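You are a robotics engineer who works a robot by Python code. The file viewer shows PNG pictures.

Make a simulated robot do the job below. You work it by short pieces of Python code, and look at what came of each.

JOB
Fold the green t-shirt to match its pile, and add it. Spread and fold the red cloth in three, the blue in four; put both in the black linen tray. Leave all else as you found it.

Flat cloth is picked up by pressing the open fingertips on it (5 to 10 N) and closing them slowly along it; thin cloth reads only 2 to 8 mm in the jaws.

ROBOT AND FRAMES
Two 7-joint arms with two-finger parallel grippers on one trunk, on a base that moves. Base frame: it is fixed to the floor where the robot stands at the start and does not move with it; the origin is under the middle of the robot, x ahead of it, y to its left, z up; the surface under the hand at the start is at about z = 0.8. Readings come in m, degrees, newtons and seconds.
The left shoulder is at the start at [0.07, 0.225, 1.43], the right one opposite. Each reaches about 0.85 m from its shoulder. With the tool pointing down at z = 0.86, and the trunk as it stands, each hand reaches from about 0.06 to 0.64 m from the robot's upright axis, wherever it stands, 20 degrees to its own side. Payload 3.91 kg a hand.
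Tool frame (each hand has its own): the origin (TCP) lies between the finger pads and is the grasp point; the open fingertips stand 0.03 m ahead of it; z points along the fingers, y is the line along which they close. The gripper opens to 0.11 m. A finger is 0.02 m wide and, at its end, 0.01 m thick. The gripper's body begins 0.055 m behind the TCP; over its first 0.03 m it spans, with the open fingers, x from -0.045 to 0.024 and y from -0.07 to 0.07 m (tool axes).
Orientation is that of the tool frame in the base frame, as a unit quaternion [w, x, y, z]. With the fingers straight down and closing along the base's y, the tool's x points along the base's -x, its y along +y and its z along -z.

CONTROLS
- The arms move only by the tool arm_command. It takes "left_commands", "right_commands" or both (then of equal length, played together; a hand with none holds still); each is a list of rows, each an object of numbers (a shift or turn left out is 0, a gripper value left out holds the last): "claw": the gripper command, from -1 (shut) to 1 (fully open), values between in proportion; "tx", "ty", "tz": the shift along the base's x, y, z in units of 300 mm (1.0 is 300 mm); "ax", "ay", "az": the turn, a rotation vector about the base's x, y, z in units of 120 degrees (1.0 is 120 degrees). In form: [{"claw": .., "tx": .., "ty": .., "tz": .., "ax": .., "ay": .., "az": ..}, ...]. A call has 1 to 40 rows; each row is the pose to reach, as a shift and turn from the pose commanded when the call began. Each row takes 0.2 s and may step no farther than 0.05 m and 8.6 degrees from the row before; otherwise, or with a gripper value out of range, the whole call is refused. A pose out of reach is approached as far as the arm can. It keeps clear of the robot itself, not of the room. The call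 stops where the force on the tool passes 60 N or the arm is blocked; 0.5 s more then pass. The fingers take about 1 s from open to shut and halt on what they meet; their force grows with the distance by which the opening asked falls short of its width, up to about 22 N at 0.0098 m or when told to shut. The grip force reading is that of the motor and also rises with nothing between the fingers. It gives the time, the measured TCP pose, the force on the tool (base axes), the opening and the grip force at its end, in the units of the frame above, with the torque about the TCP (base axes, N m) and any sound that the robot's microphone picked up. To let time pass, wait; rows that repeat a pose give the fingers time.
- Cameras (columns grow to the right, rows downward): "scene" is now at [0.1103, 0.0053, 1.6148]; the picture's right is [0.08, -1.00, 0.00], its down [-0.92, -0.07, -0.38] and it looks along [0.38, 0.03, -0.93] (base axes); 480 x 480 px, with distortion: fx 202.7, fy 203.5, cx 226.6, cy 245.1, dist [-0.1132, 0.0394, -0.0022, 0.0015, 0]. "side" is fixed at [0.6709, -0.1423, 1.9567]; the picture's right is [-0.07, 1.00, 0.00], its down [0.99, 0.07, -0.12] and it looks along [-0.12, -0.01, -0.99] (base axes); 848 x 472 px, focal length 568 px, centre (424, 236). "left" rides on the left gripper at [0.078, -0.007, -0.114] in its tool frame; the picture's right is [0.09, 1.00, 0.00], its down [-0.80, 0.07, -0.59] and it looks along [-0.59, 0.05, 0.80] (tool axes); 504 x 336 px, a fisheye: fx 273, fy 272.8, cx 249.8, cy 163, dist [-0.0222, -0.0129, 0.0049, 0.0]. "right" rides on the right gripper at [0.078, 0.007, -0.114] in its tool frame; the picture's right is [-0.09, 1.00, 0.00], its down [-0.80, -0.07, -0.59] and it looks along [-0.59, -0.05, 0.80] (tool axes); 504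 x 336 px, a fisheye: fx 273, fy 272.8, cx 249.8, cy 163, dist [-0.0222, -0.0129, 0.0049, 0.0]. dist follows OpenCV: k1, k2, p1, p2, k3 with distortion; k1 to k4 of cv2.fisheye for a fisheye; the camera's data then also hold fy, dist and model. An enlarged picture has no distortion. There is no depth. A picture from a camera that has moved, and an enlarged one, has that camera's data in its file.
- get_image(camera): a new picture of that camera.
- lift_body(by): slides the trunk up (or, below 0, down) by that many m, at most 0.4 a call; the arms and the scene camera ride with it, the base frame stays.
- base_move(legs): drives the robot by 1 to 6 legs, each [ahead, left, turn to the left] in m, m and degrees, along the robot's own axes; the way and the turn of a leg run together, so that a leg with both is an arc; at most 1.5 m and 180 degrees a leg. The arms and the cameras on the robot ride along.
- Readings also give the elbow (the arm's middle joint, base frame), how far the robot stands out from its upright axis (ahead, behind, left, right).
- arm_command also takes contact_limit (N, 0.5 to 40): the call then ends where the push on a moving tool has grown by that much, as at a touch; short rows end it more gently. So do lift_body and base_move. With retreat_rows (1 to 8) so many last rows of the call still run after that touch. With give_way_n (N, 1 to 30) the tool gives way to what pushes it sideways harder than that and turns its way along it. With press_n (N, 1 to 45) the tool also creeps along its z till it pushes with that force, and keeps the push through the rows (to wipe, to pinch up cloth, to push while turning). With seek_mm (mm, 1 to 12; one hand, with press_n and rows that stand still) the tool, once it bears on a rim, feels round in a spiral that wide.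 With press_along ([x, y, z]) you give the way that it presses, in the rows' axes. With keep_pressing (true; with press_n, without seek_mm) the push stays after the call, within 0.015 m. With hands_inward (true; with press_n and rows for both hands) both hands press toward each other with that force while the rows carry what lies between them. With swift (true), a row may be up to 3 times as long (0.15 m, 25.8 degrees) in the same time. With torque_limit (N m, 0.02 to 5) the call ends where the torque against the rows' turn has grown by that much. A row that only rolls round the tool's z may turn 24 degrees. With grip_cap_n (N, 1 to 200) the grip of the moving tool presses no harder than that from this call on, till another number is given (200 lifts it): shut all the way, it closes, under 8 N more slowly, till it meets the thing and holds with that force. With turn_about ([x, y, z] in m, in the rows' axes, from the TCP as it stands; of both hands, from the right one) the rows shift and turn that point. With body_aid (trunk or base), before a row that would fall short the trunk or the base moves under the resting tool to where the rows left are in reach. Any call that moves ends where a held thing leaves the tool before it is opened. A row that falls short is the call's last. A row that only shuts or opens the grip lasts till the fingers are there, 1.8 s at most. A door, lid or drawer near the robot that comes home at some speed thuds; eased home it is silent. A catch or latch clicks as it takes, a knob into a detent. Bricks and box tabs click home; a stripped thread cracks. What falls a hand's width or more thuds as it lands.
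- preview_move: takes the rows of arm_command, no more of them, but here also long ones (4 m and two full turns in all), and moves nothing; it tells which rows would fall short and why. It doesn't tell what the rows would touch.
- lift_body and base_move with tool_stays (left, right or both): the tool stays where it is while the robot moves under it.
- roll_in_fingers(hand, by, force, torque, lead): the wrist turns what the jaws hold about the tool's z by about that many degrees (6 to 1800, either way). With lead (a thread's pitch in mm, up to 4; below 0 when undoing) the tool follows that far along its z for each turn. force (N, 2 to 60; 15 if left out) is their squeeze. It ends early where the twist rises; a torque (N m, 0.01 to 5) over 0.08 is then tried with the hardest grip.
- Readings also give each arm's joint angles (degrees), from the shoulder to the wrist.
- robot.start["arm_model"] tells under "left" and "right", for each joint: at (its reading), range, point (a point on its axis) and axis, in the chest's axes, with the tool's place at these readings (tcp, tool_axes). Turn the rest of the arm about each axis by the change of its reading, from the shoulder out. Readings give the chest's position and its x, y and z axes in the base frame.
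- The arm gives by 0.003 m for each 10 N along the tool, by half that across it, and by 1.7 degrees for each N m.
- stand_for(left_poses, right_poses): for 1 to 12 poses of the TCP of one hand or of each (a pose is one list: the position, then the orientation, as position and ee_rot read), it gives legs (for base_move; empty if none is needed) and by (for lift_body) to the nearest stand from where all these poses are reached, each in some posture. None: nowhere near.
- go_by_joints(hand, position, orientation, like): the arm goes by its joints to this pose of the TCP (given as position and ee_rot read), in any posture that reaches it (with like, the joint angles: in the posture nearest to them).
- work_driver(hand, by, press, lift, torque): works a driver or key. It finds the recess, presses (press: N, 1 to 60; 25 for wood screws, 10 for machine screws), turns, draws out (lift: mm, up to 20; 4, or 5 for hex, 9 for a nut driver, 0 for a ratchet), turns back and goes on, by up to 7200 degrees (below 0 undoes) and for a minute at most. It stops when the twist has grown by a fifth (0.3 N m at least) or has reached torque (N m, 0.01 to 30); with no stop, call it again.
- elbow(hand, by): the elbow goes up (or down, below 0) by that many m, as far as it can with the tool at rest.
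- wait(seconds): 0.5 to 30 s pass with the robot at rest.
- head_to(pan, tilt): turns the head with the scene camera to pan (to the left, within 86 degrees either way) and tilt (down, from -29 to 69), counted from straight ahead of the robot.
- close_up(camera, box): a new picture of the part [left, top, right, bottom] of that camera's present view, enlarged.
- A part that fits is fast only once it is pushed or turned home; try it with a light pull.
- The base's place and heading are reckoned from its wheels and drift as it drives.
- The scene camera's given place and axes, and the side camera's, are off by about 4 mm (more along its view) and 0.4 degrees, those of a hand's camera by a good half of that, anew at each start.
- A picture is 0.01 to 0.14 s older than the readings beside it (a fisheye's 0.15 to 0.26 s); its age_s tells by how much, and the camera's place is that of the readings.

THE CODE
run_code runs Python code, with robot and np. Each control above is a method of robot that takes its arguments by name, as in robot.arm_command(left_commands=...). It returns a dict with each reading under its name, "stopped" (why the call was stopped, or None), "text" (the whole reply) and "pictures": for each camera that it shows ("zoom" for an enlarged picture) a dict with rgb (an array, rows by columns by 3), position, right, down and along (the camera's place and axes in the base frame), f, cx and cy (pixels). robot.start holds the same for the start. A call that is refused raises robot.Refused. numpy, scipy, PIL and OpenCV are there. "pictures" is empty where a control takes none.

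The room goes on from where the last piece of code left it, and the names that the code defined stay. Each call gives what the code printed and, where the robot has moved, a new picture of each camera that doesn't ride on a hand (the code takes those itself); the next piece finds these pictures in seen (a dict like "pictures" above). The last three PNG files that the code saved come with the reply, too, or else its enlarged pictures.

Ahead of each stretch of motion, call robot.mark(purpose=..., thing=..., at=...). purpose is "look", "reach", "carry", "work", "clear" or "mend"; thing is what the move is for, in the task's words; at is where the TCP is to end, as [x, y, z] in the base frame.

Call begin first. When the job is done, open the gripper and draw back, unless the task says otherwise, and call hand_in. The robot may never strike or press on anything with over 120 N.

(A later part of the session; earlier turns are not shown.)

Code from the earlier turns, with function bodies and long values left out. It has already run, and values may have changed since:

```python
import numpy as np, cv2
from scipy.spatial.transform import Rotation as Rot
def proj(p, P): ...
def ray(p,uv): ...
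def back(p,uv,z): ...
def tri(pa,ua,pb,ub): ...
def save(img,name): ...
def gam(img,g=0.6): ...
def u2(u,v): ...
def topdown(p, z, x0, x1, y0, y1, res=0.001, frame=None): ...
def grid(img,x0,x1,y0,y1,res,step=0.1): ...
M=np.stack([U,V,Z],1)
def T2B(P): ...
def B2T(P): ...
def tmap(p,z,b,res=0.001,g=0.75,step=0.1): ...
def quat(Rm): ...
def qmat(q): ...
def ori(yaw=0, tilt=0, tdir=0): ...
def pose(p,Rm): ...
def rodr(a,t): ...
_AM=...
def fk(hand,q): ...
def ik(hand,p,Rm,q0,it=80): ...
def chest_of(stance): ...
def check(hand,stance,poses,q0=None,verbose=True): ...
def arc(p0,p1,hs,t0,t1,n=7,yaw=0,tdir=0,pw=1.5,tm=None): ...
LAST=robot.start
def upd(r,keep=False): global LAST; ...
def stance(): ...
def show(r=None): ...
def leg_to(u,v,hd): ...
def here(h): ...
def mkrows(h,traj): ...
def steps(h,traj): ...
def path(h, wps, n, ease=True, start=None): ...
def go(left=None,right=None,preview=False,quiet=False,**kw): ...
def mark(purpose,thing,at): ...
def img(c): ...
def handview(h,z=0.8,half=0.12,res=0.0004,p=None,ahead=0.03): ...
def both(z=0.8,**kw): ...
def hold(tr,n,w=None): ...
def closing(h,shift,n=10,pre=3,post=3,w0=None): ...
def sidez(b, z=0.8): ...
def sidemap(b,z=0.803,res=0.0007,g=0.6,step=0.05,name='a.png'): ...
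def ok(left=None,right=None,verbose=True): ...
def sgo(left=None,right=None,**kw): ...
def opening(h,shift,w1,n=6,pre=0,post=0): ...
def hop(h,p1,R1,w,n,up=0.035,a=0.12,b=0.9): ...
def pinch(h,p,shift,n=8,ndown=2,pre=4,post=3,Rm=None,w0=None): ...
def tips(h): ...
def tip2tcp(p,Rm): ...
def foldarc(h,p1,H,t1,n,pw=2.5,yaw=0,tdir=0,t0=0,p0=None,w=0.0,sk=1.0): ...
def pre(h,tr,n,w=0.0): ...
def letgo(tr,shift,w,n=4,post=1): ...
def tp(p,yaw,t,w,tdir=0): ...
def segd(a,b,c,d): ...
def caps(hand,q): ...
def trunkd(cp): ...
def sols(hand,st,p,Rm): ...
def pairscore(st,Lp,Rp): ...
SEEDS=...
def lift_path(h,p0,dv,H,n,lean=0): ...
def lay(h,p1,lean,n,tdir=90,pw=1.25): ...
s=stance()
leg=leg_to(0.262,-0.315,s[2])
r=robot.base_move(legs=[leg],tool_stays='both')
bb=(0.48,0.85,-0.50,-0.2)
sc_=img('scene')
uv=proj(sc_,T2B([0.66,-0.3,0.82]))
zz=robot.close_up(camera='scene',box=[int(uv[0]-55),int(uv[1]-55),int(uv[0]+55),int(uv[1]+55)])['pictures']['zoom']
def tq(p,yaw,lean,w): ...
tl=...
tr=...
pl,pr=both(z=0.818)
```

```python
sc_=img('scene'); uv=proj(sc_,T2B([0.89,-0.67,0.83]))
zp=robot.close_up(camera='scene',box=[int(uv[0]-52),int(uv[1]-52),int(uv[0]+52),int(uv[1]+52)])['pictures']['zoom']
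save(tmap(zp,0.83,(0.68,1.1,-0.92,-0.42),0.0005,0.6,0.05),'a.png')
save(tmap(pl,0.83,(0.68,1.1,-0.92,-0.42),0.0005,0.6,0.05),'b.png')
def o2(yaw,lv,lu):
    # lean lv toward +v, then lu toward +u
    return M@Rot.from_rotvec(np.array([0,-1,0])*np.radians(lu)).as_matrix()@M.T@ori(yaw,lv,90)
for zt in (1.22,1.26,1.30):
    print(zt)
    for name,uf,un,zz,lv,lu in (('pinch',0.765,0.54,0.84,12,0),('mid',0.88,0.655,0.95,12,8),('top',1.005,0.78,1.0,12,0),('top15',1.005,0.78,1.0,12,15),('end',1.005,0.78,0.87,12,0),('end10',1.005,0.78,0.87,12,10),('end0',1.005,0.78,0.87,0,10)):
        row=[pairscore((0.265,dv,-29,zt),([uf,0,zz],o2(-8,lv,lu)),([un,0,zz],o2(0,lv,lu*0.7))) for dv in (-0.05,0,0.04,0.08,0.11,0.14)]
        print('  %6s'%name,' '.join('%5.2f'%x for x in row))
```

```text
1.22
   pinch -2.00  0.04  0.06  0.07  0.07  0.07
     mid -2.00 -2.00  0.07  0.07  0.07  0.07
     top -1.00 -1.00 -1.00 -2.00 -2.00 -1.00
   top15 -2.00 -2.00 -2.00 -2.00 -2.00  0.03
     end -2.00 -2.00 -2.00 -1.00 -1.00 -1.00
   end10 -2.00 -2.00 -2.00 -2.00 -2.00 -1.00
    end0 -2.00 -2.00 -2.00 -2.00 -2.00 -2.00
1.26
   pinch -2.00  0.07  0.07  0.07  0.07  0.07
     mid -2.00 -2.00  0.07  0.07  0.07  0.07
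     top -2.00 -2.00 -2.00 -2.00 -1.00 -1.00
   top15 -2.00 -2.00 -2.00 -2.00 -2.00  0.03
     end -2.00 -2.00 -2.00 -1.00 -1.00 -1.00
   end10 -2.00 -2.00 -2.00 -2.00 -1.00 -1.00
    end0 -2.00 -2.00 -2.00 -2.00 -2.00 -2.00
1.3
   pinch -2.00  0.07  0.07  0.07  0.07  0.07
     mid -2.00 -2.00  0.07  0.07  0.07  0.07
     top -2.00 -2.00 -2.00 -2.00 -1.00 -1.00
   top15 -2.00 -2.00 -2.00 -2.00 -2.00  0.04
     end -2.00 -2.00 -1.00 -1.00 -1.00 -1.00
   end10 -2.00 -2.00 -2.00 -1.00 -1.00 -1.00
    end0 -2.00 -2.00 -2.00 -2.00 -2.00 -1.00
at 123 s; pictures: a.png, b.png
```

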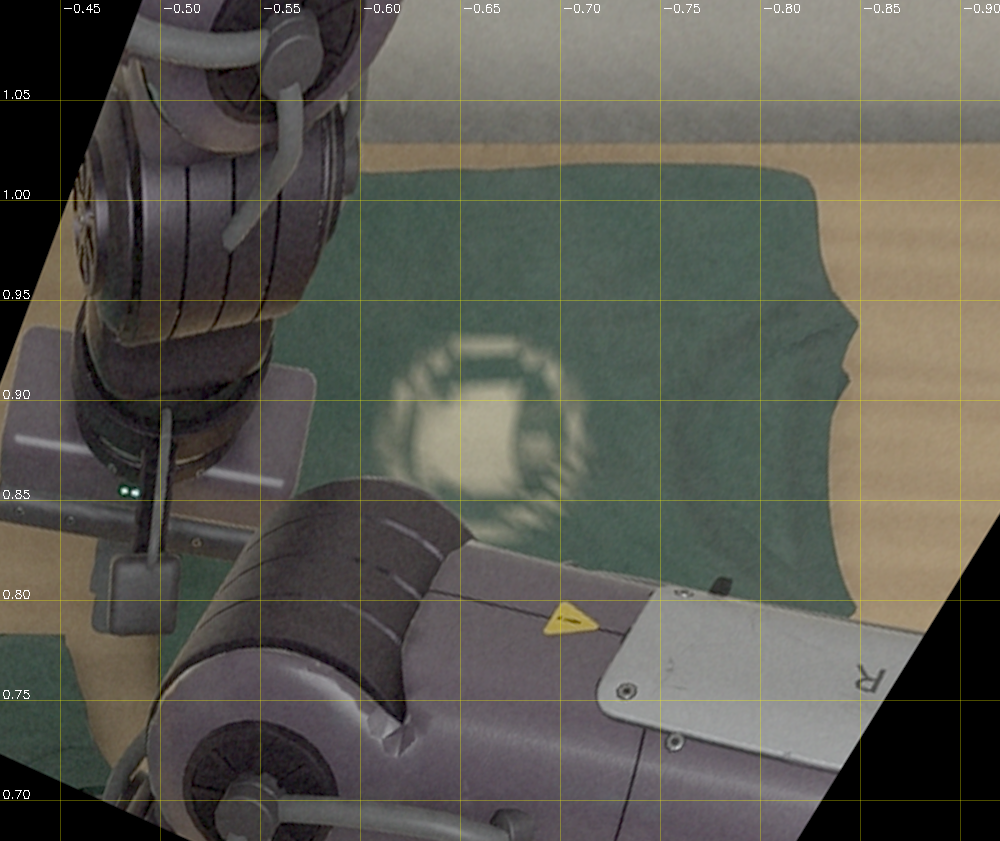

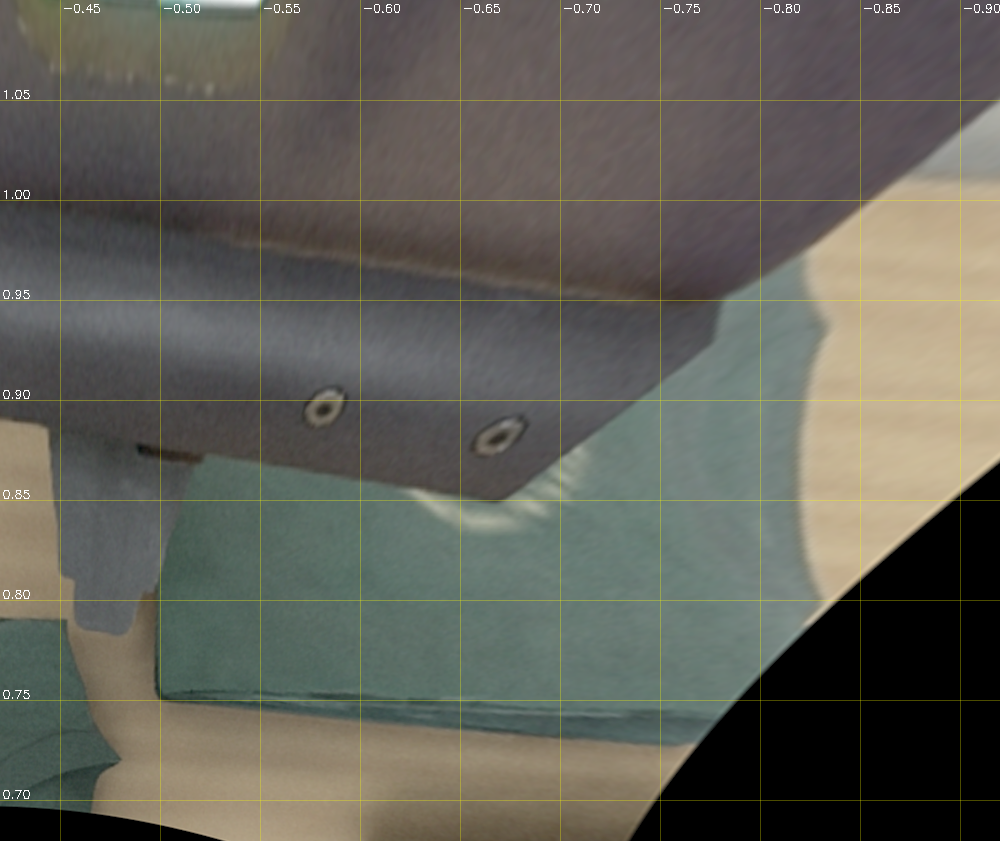

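```python
rng=np.random.default_rng(0)
def sols(hand,st,p,Rm,nr=10):
    c,C=chest_of(st); out=[]
    pp=C.T@(T2B(p)-c); RR=C.T@Rm
    w=pp-0.19*RR[:,2]; sh=_AM[hand]['pt'][1]
    if np.linalg.norm(w-sh)>0.657: return out
    seeds=SEEDS+[[70,10,-20,30,-20,-70,0],[75,20,-80,45,-75,-15,0],[60,5,0,40,0,-90,0],[80,25,-110,50,-70,15,0]]
    for s in seeds:
        s=np.array(s,float)
        # aim the arm's azimuth first
        s[6]=min(range(-160,161,40),key=lambda a:Rot.from_matrix(fk(hand,np.r_[s[:6],a])[1]@RR.T).magnitude())
        q,e,_=ik(hand,pp,RR,s,80)
        if e<0.002: out.append(q)
    return out
st=(0.265,0.11,-29,1.24)
c,C=chest_of(st)
for h,p,Rm in (('right',[0.78,0,0.87],o2(0,0,7)),('left',[1.005,0,0.87],o2(-8,0,10))):
    pp=C.T@(T2B(p)-c); RR=C.T@Rm; w=pp-0.19*RR[:,2]
    print(h,pp,np.linalg.norm(w-_AM[h]['pt'][1]),[np.round(q).astype(int) for q in sols(h,st,p,Rm)][:4])
_AM['left']['rg'][1,0]=-23; _AM['right']['rg'][1,0]=-23
for h,p,Rm in (('right',[0.78,0,0.87],o2(0,0,7)),('left',[1.005,0,0.87],o2(-8,0,10))):
    print(h,[np.round(q).astype(int) for q in sols(h,st,p,Rm)][:6])
```

```text
right [ 0.5038  0.1535 -0.37  ] 0.5842387202893401 []
left [ 0.7005  0.2626 -0.37  ] 0.6315845676134029 [array([  82,    2, -143,   13,  -55,   39,  144]), array([ 74,   8, -36,   5, -56, -51,  79]), array([ 51,   5,  -4,  41, -12, -83,  31]), array([  81,    1, -143,   12,  -55,   40,  143])]
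right [array([ 73, -19, -85,  39, -78, -21, 115]), array([ 60, -20, -53,  37, -80, -56,  99]), array([ 76, -19, -90,  40, -76, -15, 118]), array([  82,  -20, -103,   44,  -72,   -2,  126]), array([ 72, -19, -81,  39, -78, -25, 114]), array([  80,  -20, -101,   43,  -73,   -5,  124])]
left [array([  82,    2, -143,   13,  -55,   39,  144]), array([ 74,   8, -36,   5, -56, -51,  79]), array([ 51,   5,  -4,  41, -12, -83,  31]), array([  81,    1, -143,   12,  -55,   40,  143]), array([ 51,   1,  -2,  40,  19, -82,   3]), array([  82,    2, -143,   13,  -55,   39,  144])]
at 123 s; pictures: none, as the robot has not moved
```

```python
dvl=(0.06,0.10,0.14,0.18,0.22)
print(dvl)
for hd,u in ((-15,0.28),(-22,0.272),(-29,0.265)):
  for zt in (1.24,):
    print(hd,zt)
    for name,uf,un,zz,lv,lu,lr in (('top10',1.0,0.775,1.0,8,12,5),('top20',1.0,0.775,1.0,8,22,10),('end0',1.0,0.775,0.865,0,0,0),('end10',1.0,0.775,0.865,0,12,0),('end20',1.0,0.775,0.865,0,22,0),('end12v',1.0,0.775,0.865,12,15,0)):
        row=[pairscore((u,dv,hd,zt),([uf,0,zz],o2(-8,lv,lu)),([un,0,zz],o2(0,lv,lr))) for dv in dvl]
        print('  %6s'%name,' '.join('%5.2f'%x for x in row))
```

```text
(0.06, 0.1, 0.14, 0.18, 0.22)
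-15 1.24
   top10  0.01  0.02 -1.00 -1.00 -1.00
   top20  0.01  0.02  0.02 -1.00 -1.00
    end0 -1.00 -1.00 -1.00 -1.00 -1.00
   end10  0.00 -1.00 -1.00 -1.00 -1.00
   end20  0.00 -0.00 -0.00 -1.00 -1.00
  end12v  0.00 -1.00 -1.00 -1.00 -1.00
-22 1.24
   top10  0.01  0.02  0.02 -1.00 -1.00
   top20  0.03  0.02  0.02  0.03 -1.00
    end0  0.02 -1.00 -1.00 -1.00 -1.00
   end10  0.01  0.01 -1.00 -1.00 -1.00
   end20  0.02  0.01  0.00  0.00 -1.00
  end12v  0.01  0.01 -1.00 -1.00 -1.00
-29 1.24
   top10  0.03  0.01  0.02  0.03 -1.00
   top20  0.04  0.04  0.03  0.03  0.03
    end0 -2.00 -2.00 -1.00 -1.00 -1.00
   end10 -2.00 -2.00 -2.00 -1.00 -1.00
   end20 -2.00 -2.00 -2.00  0.01 -1.00
  end12v -2.00  0.02  0.02 -1.00 -1.00
at 123 s; pictures: none, as the robot has not moved
```

```python
dvl=(0.08,0.10,0.12,0.14,0.16,0.19)
print(dvl)
for hd,u in ((-28.8,0.265),):
  for zt in (1.22,1.26):
    print(hd,zt)
    for name,uf,un,zz,lvl,lu,lvr,lr in (('pinch',0.765,0.535,0.84,18,0,18,0),('mid',0.88,0.65,0.95,15,8,18,3),('top',1.0,0.77,1.0,10,15,18,5),('top2',1.0,0.77,0.96,10,15,18,5),('end',1.0,0.77,0.868,8,15,18,0),('end2',1.0,0.77,0.868,8,20,18,0),('end3',1.0,0.77,0.868,3,10,18,0)):
        row=[pairscore((u,dv,hd,zt),([uf,0,zz],o2(-8,lvl,lu)),([un,0,zz],o2(0,lvr,lr))) for dv in dvl]
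        print('  %6s'%name,' '.join('%5.2f'%x for x in row))
```

```text
(0.08, 0.1, 0.12, 0.14, 0.16, 0.19)
-28.8 1.22
   pinch -1.00 -1.00  0.08  0.08  0.08  0.08
     mid  0.07  0.07  0.07  0.07  0.07  0.07
     top  0.04  0.03  0.03  0.04  0.04  0.05
    top2  0.05  0.03  0.04  0.05  0.05  0.05
     end  0.04  0.04  0.04  0.04  0.04 -1.00
    end2  0.04  0.04  0.04  0.04  0.04  0.04
    end3  0.06  0.06  0.06  0.06  0.06 -1.00
-28.8 1.26
   pinch  0.08  0.08  0.08  0.08  0.08  0.08
     mid  0.07  0.07  0.07  0.07  0.07  0.07
     top  0.05  0.03  0.04  0.05  0.05  0.05
    top2  0.05  0.04  0.04  0.05  0.05 -1.00
     end  0.04  0.04  0.04  0.04 -1.00 -1.00
    end2  0.04  0.04  0.04  0.04  0.04 -1.00
    end3  0.06  0.06  0.06  0.06 -1.00 -1.00
at 123 s; pictures: none, as the robot has not moved
```

```python
mark('reach','green t-shirt',[0.768,-0.433,0.836])
r=robot.lift_body(by=-0.12,tool_stays='both'); upd(r); show()
def edgepose(pin,w,yaw,dh=0.009,wmin=0.017,tmax=18,sgn=1):
    # pin: tip edge of the inner pad; the outer finger stands dh lower
    we=max(w,wmin); th=min(np.degrees(np.arcsin(dh/(we+0.008))),tmax)
    Rm=ori(yaw,th,yaw+90*sgn); Rt=M.T@Rm
    c=np.array(pin,float)-sgn*Rt[:,1]*we/2
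    return (c-0.03*Rt[:,2],Rm,w)
PIN={'left':np.array([0.772,-0.401,0.8095]),'right':np.array([0.538,-0.393,0.8095])}; YW={'left':-8,'right':0}
def up(ps,dz): return (ps[0]+np.array([0,0,dz]),ps[1],ps[2])
tl=path('left',[up(edgepose(PIN['left'],0.065,-8),0.05),up(edgepose(PIN['left'],0.065,-8),0.026)],7)
tr=path('right',[up(edgepose(PIN['right'],0.065,0),0.05),up(edgepose(PIN['right'],0.065,0),0.026)],7)
sgo(tl,tr)
pl,pr=both(z=0.812,ahead=0)
```

```text
t 125.4 stopped: None stance [  0.263  -0.307 -28.831   1.247]
  left [ 0.7651 -0.4656  0.9159] z [ 0.   -0.04 -1.  ] y [ 0.21  0.98 -0.04] open 0.0 gf 16.9 F [ 0.6 -0.3 -0.7] q [ 88  27 -99  86 -78  -1 166] el [ 0.73 -0.17  1.23]
  right [ 0.5498 -0.4682  0.9156] z [ 0.   -0.04 -1.  ] y [-0.    1.   -0.04] open 0.0 gf 17.3 F [ 0.3 -0.2  0.6] q [  87   13 -100  114  -83   -8  162] el [ 0.45 -0.72  1.23]
t 127.1 stopped: None stance [  0.263  -0.307 -28.831   1.247]
  left [ 0.7667 -0.4363  0.8607] z [ 0.02  0.12 -0.99] y [0.14 0.98 0.12] open 0.0655 gf 0.0 F [ 0.9 -0.8  0.7] q [  91   20 -115   81  -73    3  172] el [ 0.73 -0.21  1.24]
  right [ 0.5382 -0.4291  0.8603] z [-0.01  0.13 -0.99] y [-0.    0.99  0.13] open 0.0648 gf 0.0 F [-0.5 -0.   1.2] q [  86   12 -111  112  -64  -10  159] el [ 0.45 -0.72  1.22]
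left joints allow a turn about the tool's z of: [360.0, 0.0]
right joints allow a turn about the tool's z of: [20.0, -280.0]
at 127 s; pictures: scene, side, a.png, b.png
```

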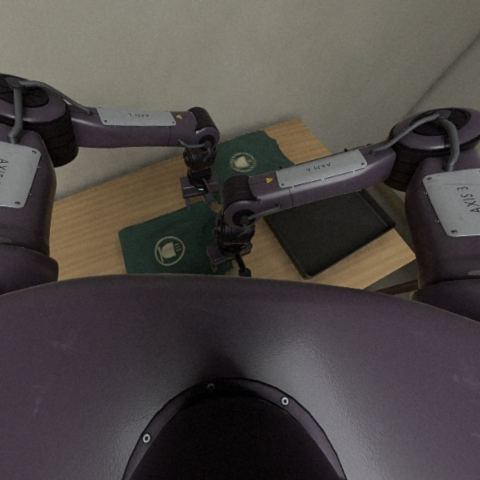

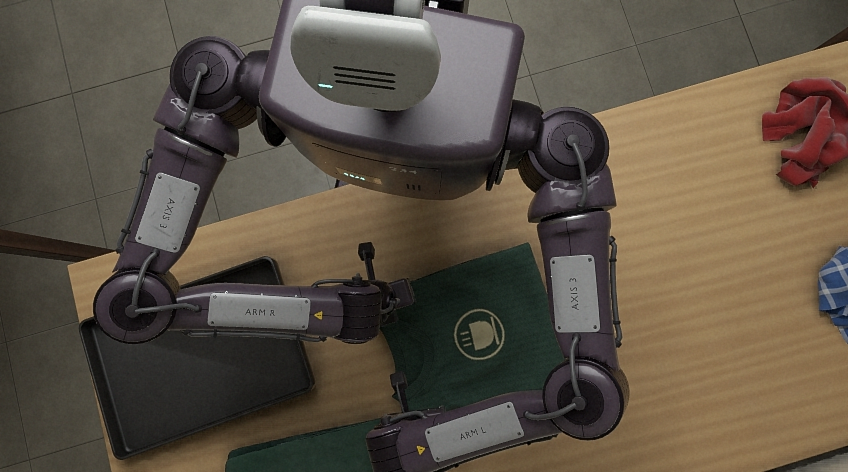

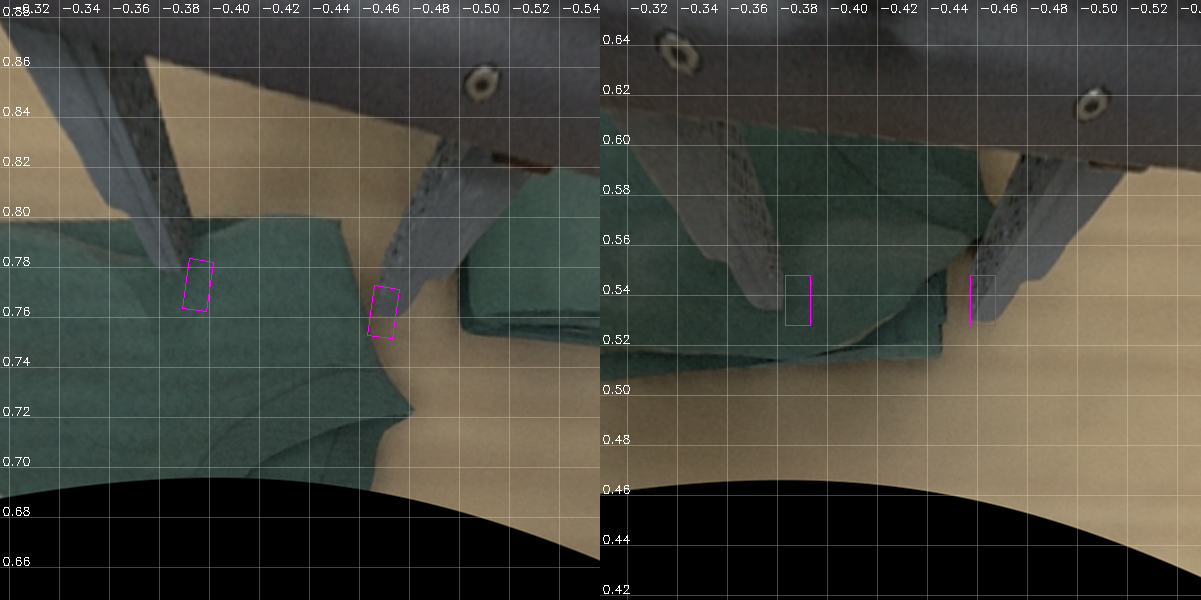

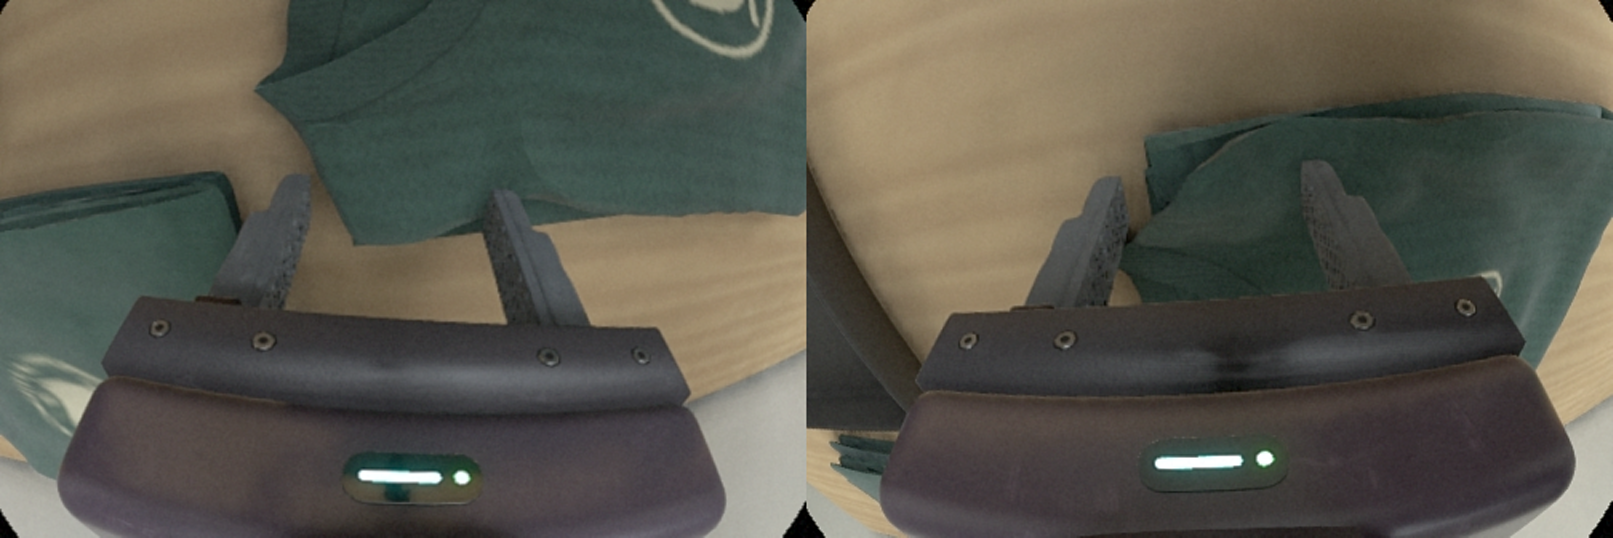

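```python
PIN={'left':np.array([0.778,-0.402,0.8095]),'right':np.array([0.542,-0.393,0.8095])}; YW={'left':-11,'right':0}
def closeedge(h,n=10,post=5,dz=0.0):
    out=[up(edgepose(PIN[h],0.065*(1-i/n),YW[h]),dz) for i in range(1,n+1)]
    return out+[out[-1]]*post
tl=hold(path('left',[up(edgepose(PIN['left'],0.065,YW['left']),0.004)],3),6)
tr=hold(path('right',[up(edgepose(PIN['right'],0.065,0),0.004)],3),6)
print(ok(tl+closeedge('left'),tr+closeedge('right')))
mark('work','green t-shirt',[0.775,-0.42,0.836])
sgo(tl,tr,press_n=7,press_along=[0,0,-1],keep_pressing=True)
for h in ('left','right'):
    p,Rm=here(h); Rt=M.T@Rm; w=LAST[h+'_opening']; c=tips(h)
    print(h,'inner',c+Rt[:,1]*w/2,'outer',c-Rt[:,1]*(w/2+0.008),'torque',B2T(LAST[h+'_ft_torque']))
pl,pr=both(z=0.808,ahead=0)
```

```text
True
   left off the last row by 0.0041
   right off the last row by 0.0042
t 129.3 stopped: None stance [  0.263  -0.307 -28.831   1.248]
  left [ 0.7707 -0.4374  0.8352] z [ 0.02  0.13 -0.99] y [0.19 0.97 0.13] open 0.0655 gf 0.2 F [0.7 0.1 7. ] q [  88   18 -116   77  -70    2  168] el [ 0.73 -0.22  1.23]
  right [ 0.542  -0.4292  0.8351] z [-0.    0.13 -0.99] y [-0.    0.99  0.13] open 0.0644 gf 0.0 F [ 0.1 -0.8  7.9] q [  83   11 -113  108  -62  -11  156] el [ 0.46 -0.71  1.2 ]
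left joints allow a turn about the tool's z of: [350.0, -10.0]
right joints allow a turn about the tool's z of: [20.0, -350.0]
left inner [ 0.7775 -0.4018  0.8096] outer [ 0.7635 -0.4733  0.8003] torque [-0.1784  0.0654  0.27  ]
right inner [ 0.5419 -0.3934  0.8095] outer [ 0.542  -0.4652  0.8002] torque [0.0081 0.1674 0.12  ]
at 130 s; pictures: scene, side, a.png, b.png
```

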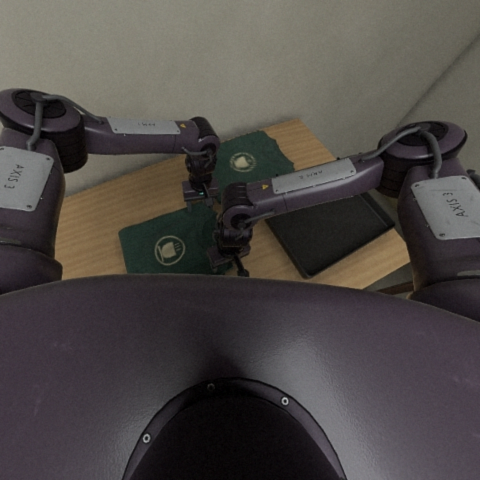

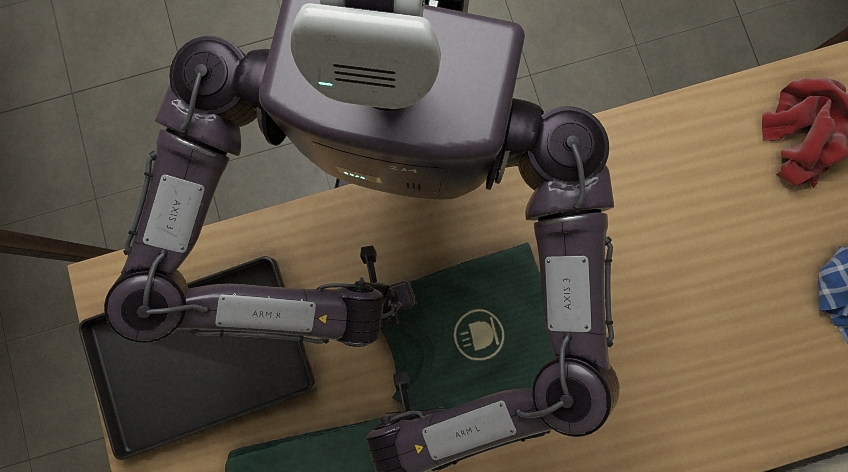

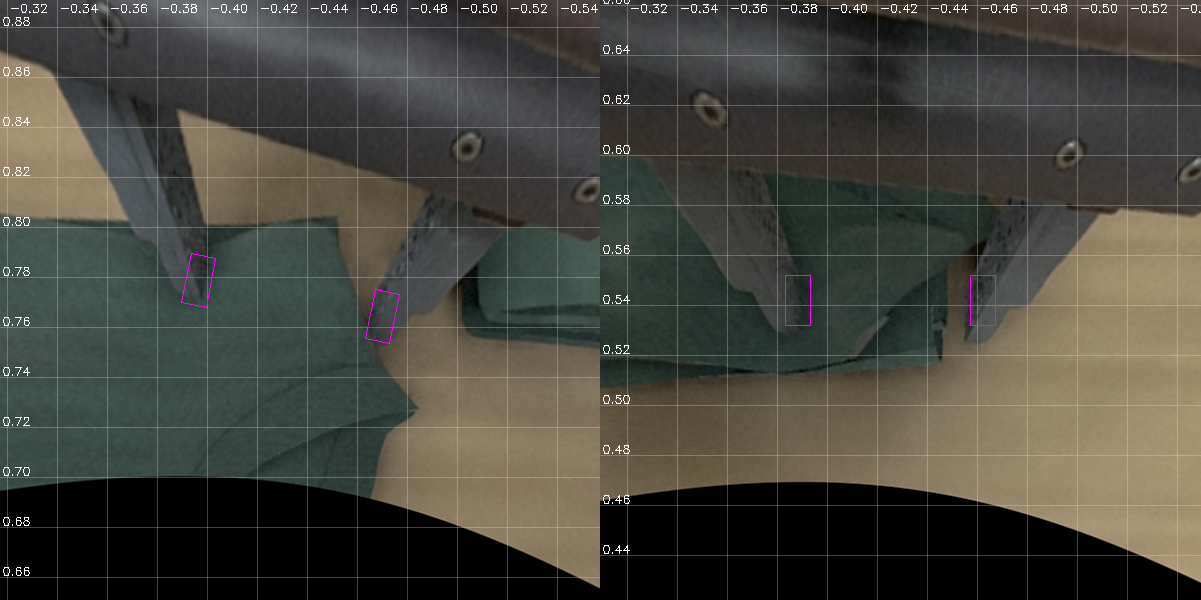

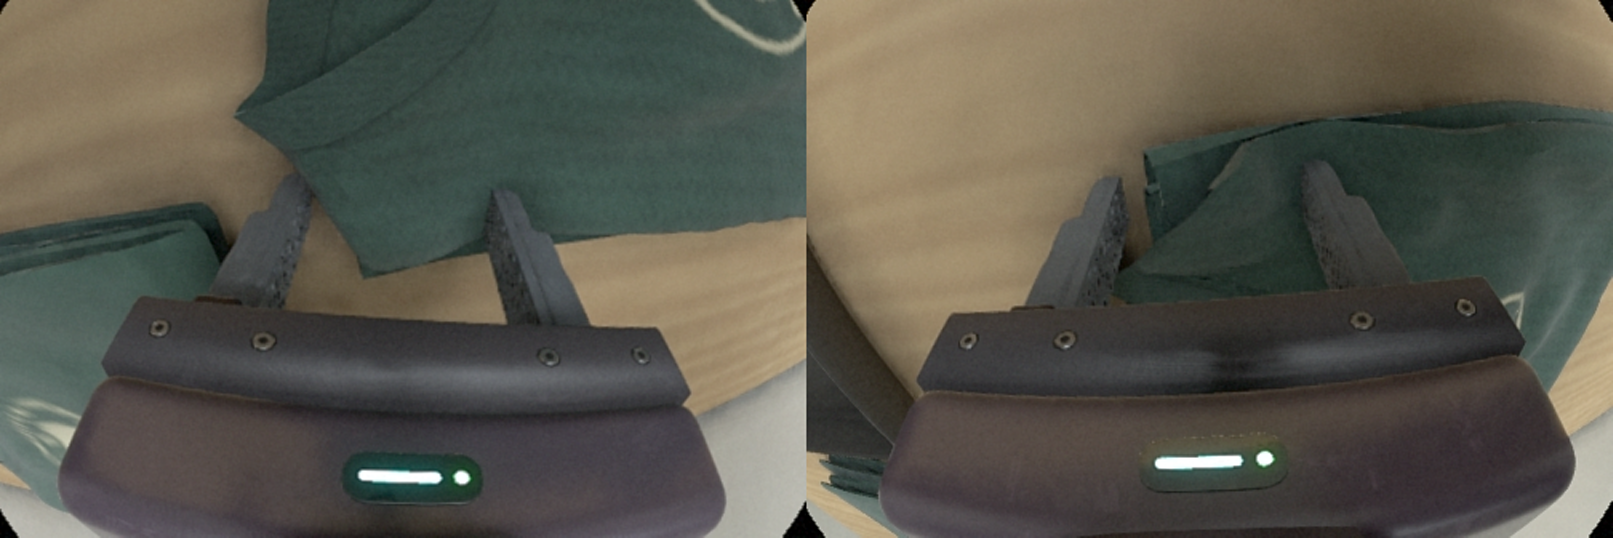

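```python
go(closeedge('left'),closeedge('right'),press_n=7,press_along=[0,0,-1])
zs=sidemap((0.46,0.86,-0.52,-0.06),z=0.82,res=0.0005,step=0.02,name='c.png'); pl,pr=both(z=0.812,ahead=0)
```

```text
left off the last row by 0.0029
   right off the last row by 0.0009
t 133.1 stopped: None stance [  0.263  -0.307 -28.831   1.247]
  left [ 0.7756 -0.4206  0.8376] z [ 0.07  0.31 -0.95] y [0.18 0.93 0.32] open 0.0091 gf 20.6 F [ 1.2 -2.9  7.5] q [  88   11 -119   70  -79    3  168] el [ 0.71 -0.25  1.23]
  right [ 0.5424 -0.4106  0.8346] z [ 0.01  0.31 -0.95] y [0.   0.95 0.31] open 0.0112 gf 19.8 F [ 1.3 -2.7  6.8] q [  79   17 -112  110  -53   -9  148] el [ 0.43 -0.74  1.19]
left joints allow a turn about the tool's z of: [350.0, 0.0]
right joints allow a turn about the tool's z of: [30.0, -340.0]
at 134 s; pictures: scene, side, c.png, a.png, b.png
```

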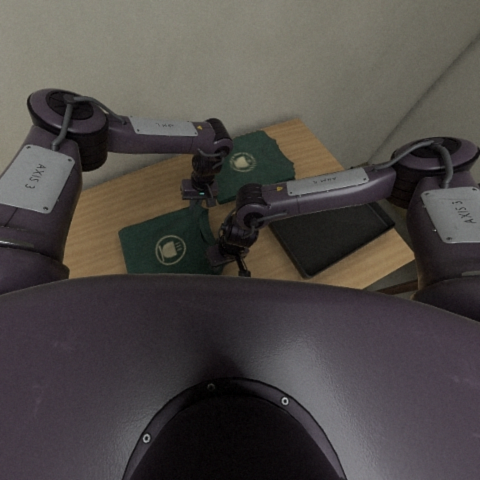

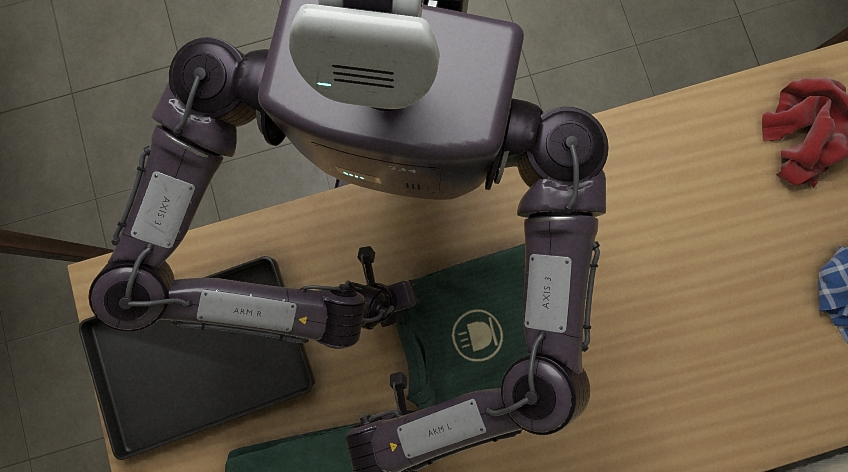

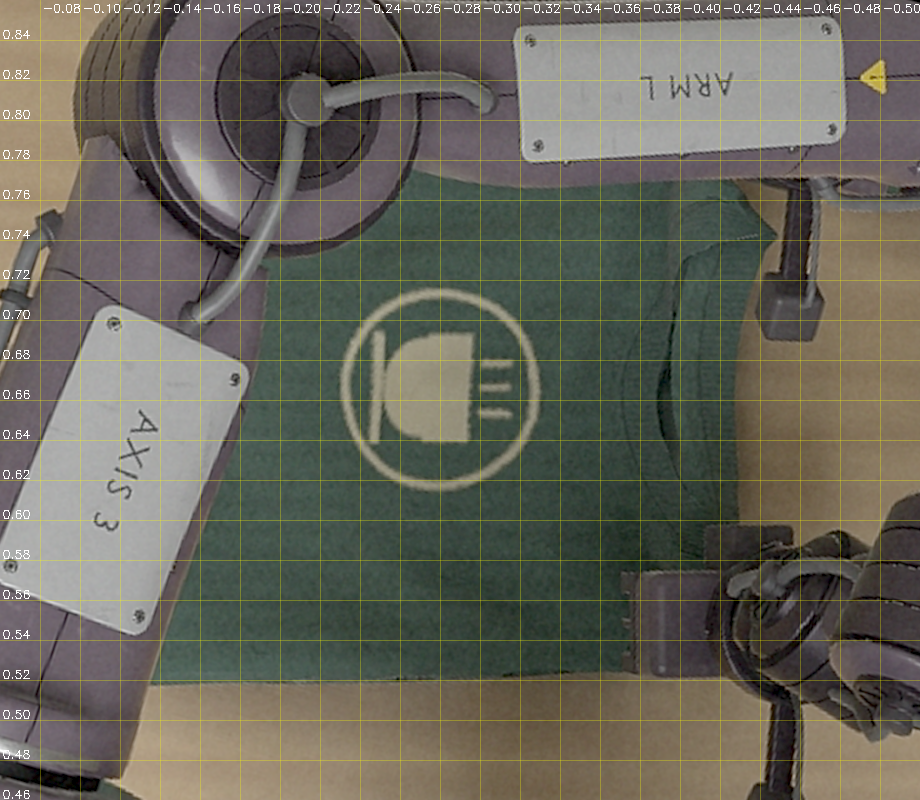

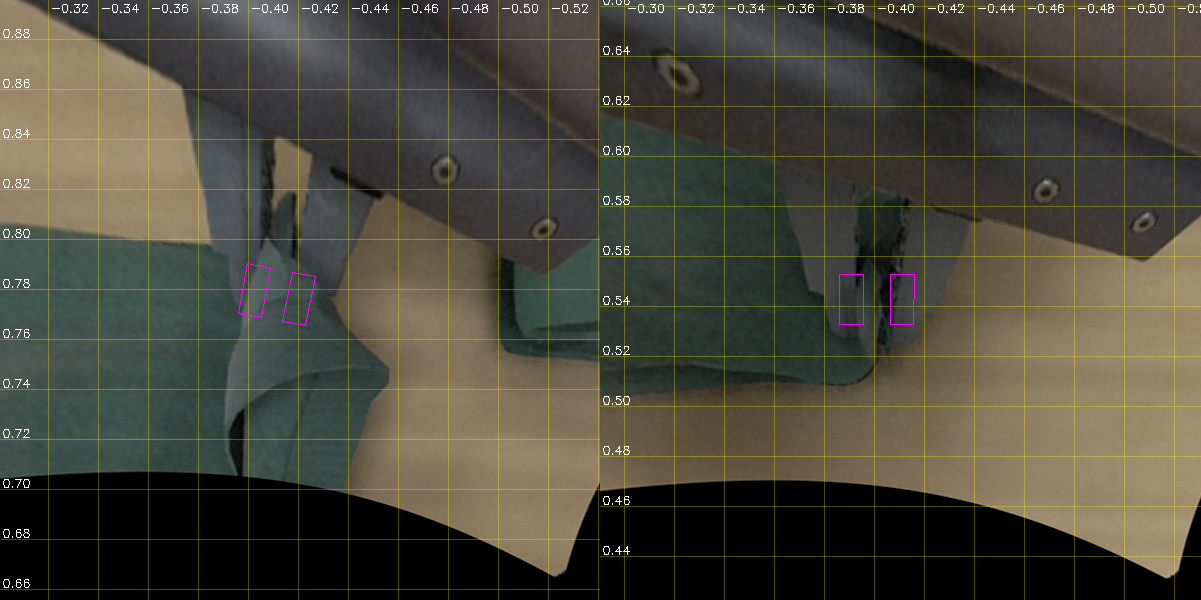

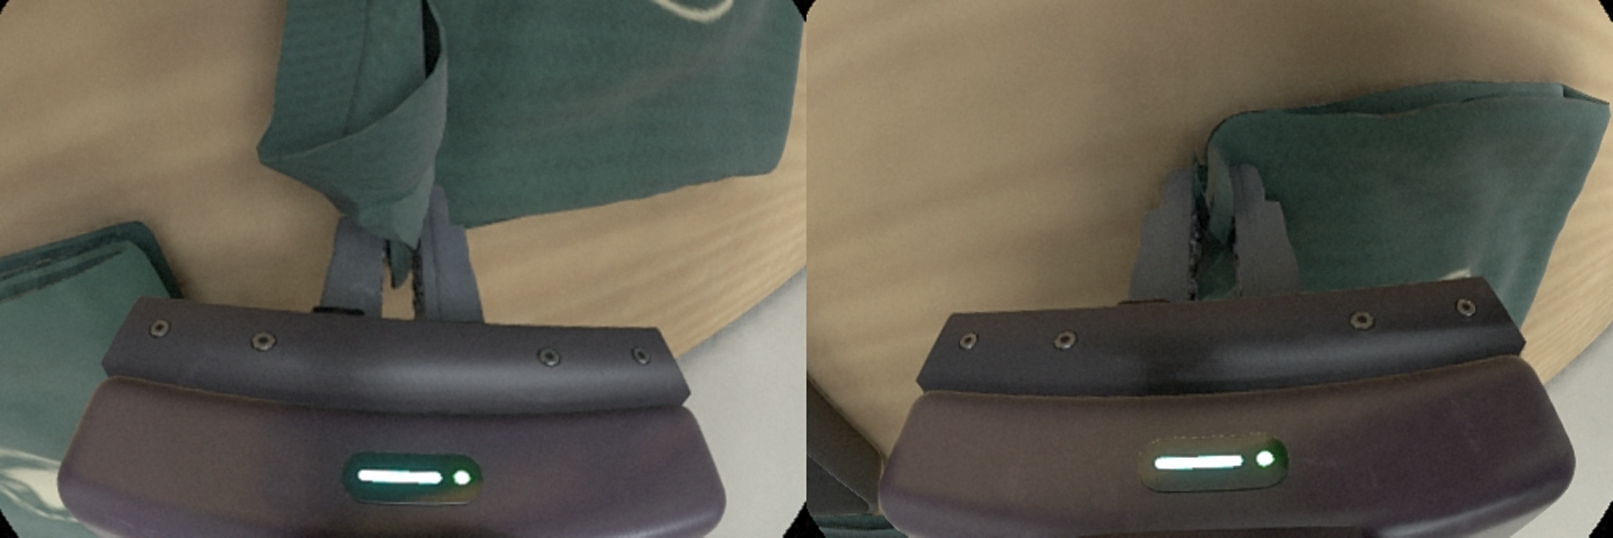

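```python
mark('carry','green t-shirt',[1.0,-0.77,0.868])
L0=here('left')[0]; R0p=here('right')[0]
tl1=path('left',[(L0+[0.004,0,0.06],None,0),(L0+[0.03,0,0.14],o2(-13,14,6),0)],8)
tr1=path('right',[(R0p+[0.004,0,0.06],None,0),(R0p+[0.03,-0.001,0.143],o2(0,18,3),0)],8)
for zt in (1.03,1.01,0.99):
    tl2=path('left',[([0.88,-0.423,zt],o2(-12,11,12),0),([1.003,-0.425,zt],o2(-11,10,18),0)],13,start=tl1[-1])
    tr2=path('right',[([0.647,-0.416,zt],o2(0,18,6),0),([0.772,-0.42,zt],o2(0,18,8),0)],13,start=tr1[-1])
    g=ok(tl1+tl2,tr1+tr2); print(zt,g)
    if g: break
if g:
    go(tl1,tr1)
    sc_=img('scene'); uv=proj(sc_,T2B([0.67,-0.33,0.88])); 
    zz=robot.close_up(camera='scene',box=[int(uv[0]-65),int(uv[1]-65),int(uv[0]+65),int(uv[1]+65)])['pictures']['zoom']
    save(cv2.resize(gam(zz['rgb'],0.55),None,fx=2,fy=2,interpolation=cv2.INTER_CUBIC),'c.png'); pl,pr=both(z=0.805,ahead=0.05,half=0.2,res=0.0007)
```

```text
1.03 True
   left off the last row by 0.0042
   right off the last row by 0.0039
t 137.3 stopped: None stance [  0.263  -0.307 -28.831   1.248]
  left [ 0.8046 -0.4185  0.9741] z [ 0.1   0.24 -0.97] y [0.2  0.95 0.26] open 0.0073 gf 17.7 F [ 0.5 -0.8 -0.8] q [ 109   17 -123   84  -79   16  168] el [ 0.71 -0.22  1.33]
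  right [ 0.5714 -0.4111  0.9739] z [ 0.04  0.31 -0.95] y [-0.01  0.95  0.31] open 0.0105 gf 18.5 F [ 0.9 -0.3  0.4] q [ 93  19 -97 118 -65   4 159] el [ 0.43 -0.75  1.26]
left joints allow a turn about the tool's z of: [350.0, 0.0]
right joints allow a turn about the tool's z of: [10.0, -360.0]
at 138 s; pictures: scene, side, c.png, a.png, b.png
```

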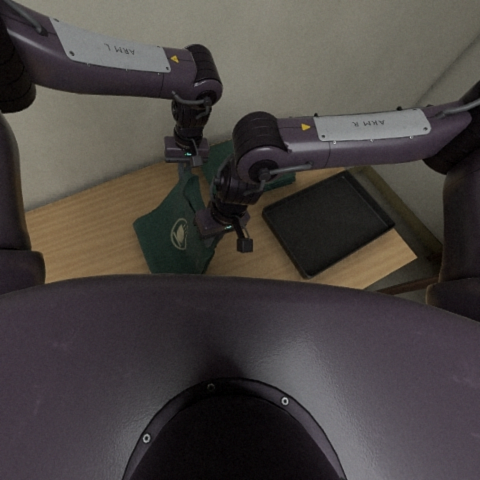

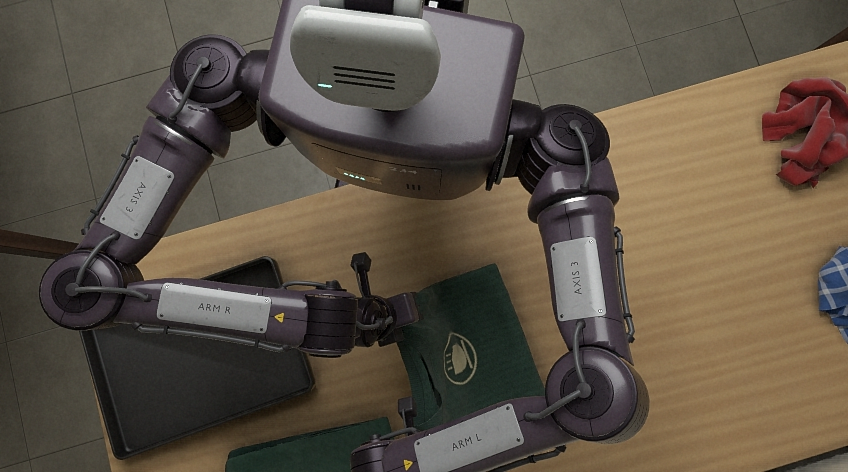

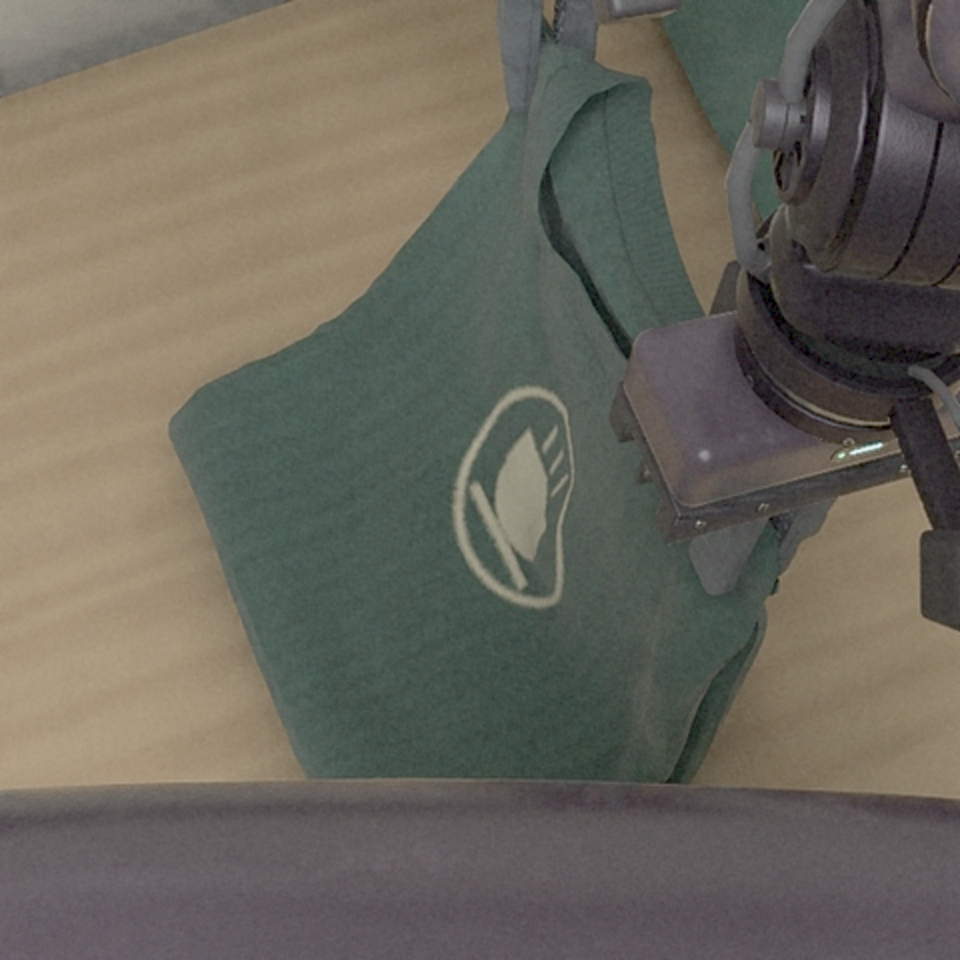

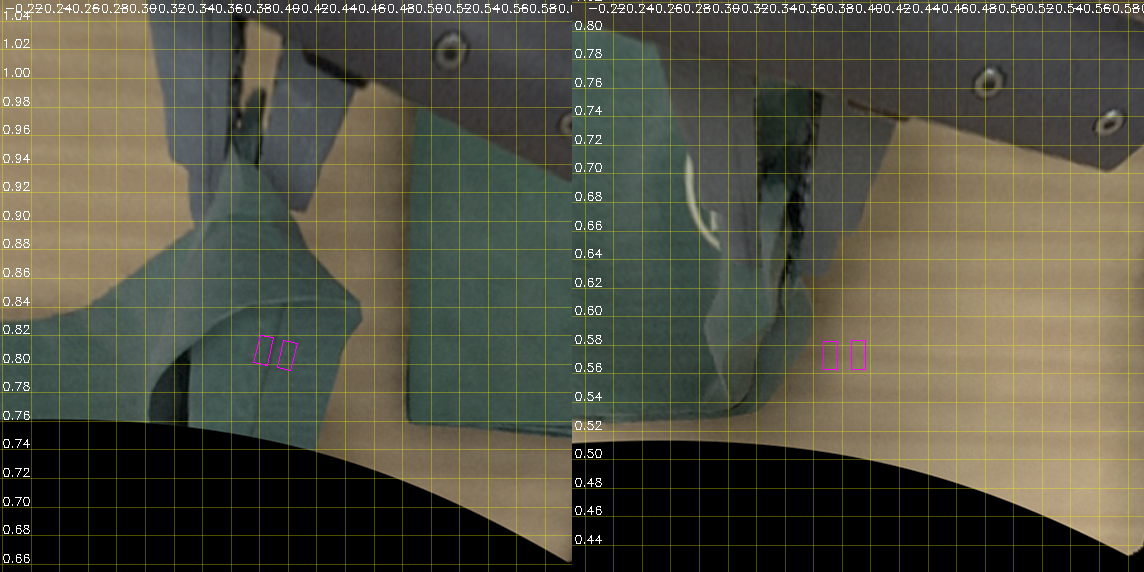

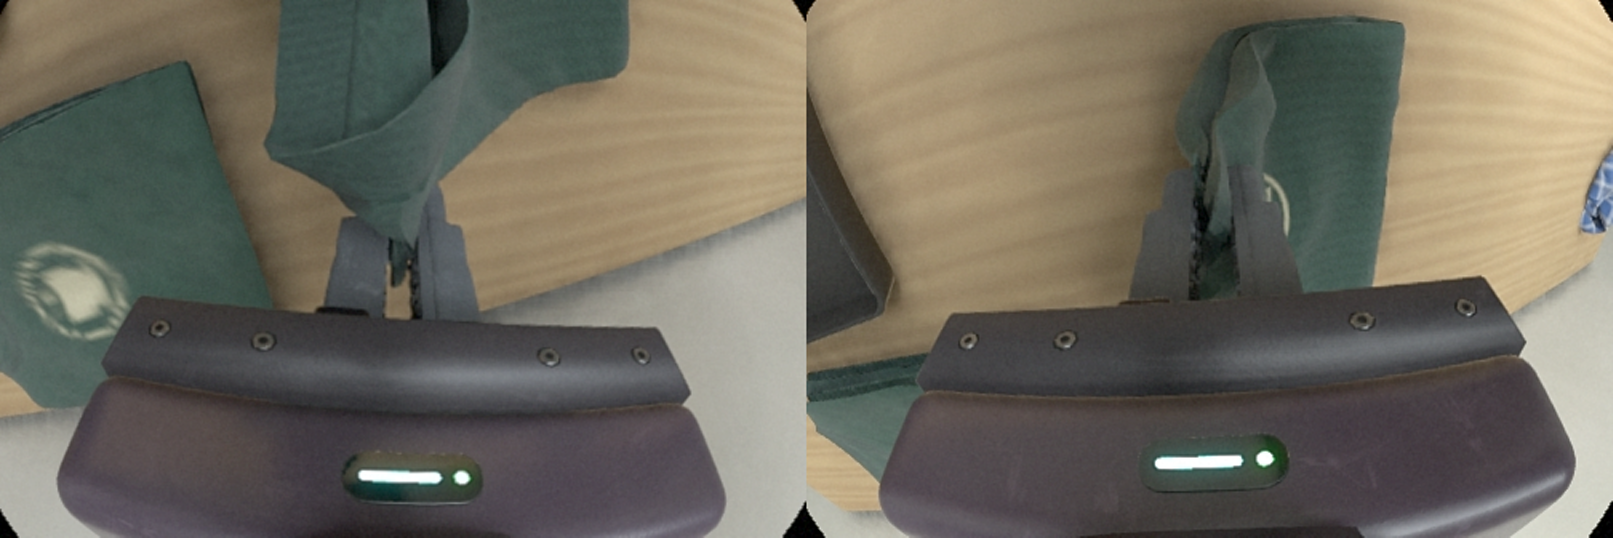

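```python
zt=1.035
tl2=path('left',[([0.87,-0.423,zt-0.005],o2(-12,11,12),0),([1.003,-0.425,zt],o2(-11,10,18),0)],14)
tr2=path('right',[([0.637,-0.416,zt-0.005],o2(0,18,6),0),([0.772,-0.42,zt],o2(0,18,8),0)],14)
sgo(tl2,tr2)
def scenezoom(P,half=65,name='c.png',f=2):
    s=img('scene'); uv=proj(s,T2B(P))
    l=int(np.clip(uv[0]-half,0,480-2*half)); t=int(np.clip(uv[1]-half,0,480-2*half))
    zz=robot.close_up(camera='scene',box=[l,t,l+2*half,t+2*half])['pictures']['zoom']
    if name: save(cv2.resize(gam(zz['rgb'],0.55),None,fx=f,fy=f,interpolation=cv2.INTER_CUBIC),name)
    return zz
zz=scenezoom([0.88,-0.42,0.88]); pl,pr=both(z=0.815,ahead=0.05,half=0.2,res=0.0007)
```

```text
t 141.8 stopped: None stance [  0.263  -0.307 -28.831   1.247]
  left [ 1.0035 -0.4253  1.0353] z [ 0.3   0.17 -0.94] y [0.13 0.97 0.22] open 0.0073 gf 17.1 F [-0.4 -1.7  0. ] q [ 106    4 -139   36  -72   27  142] el [ 0.69 -0.28  1.31]
  right [ 0.7732 -0.4197  1.0349] z [ 0.13  0.31 -0.94] y [-0.05  0.95  0.31] open 0.0105 gf 18.4 F [ 1.8 -0.7 -0.7] q [101  -1 -98  71 -66  20 137] el [ 0.49 -0.66  1.3 ]
left joints allow a turn about the tool's z of: [320.0, -50.0]
right joints allow a turn about the tool's z of: [40.0, -230.0]
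at 143 s; pictures: scene, side, c.png, a.png, b.png
```

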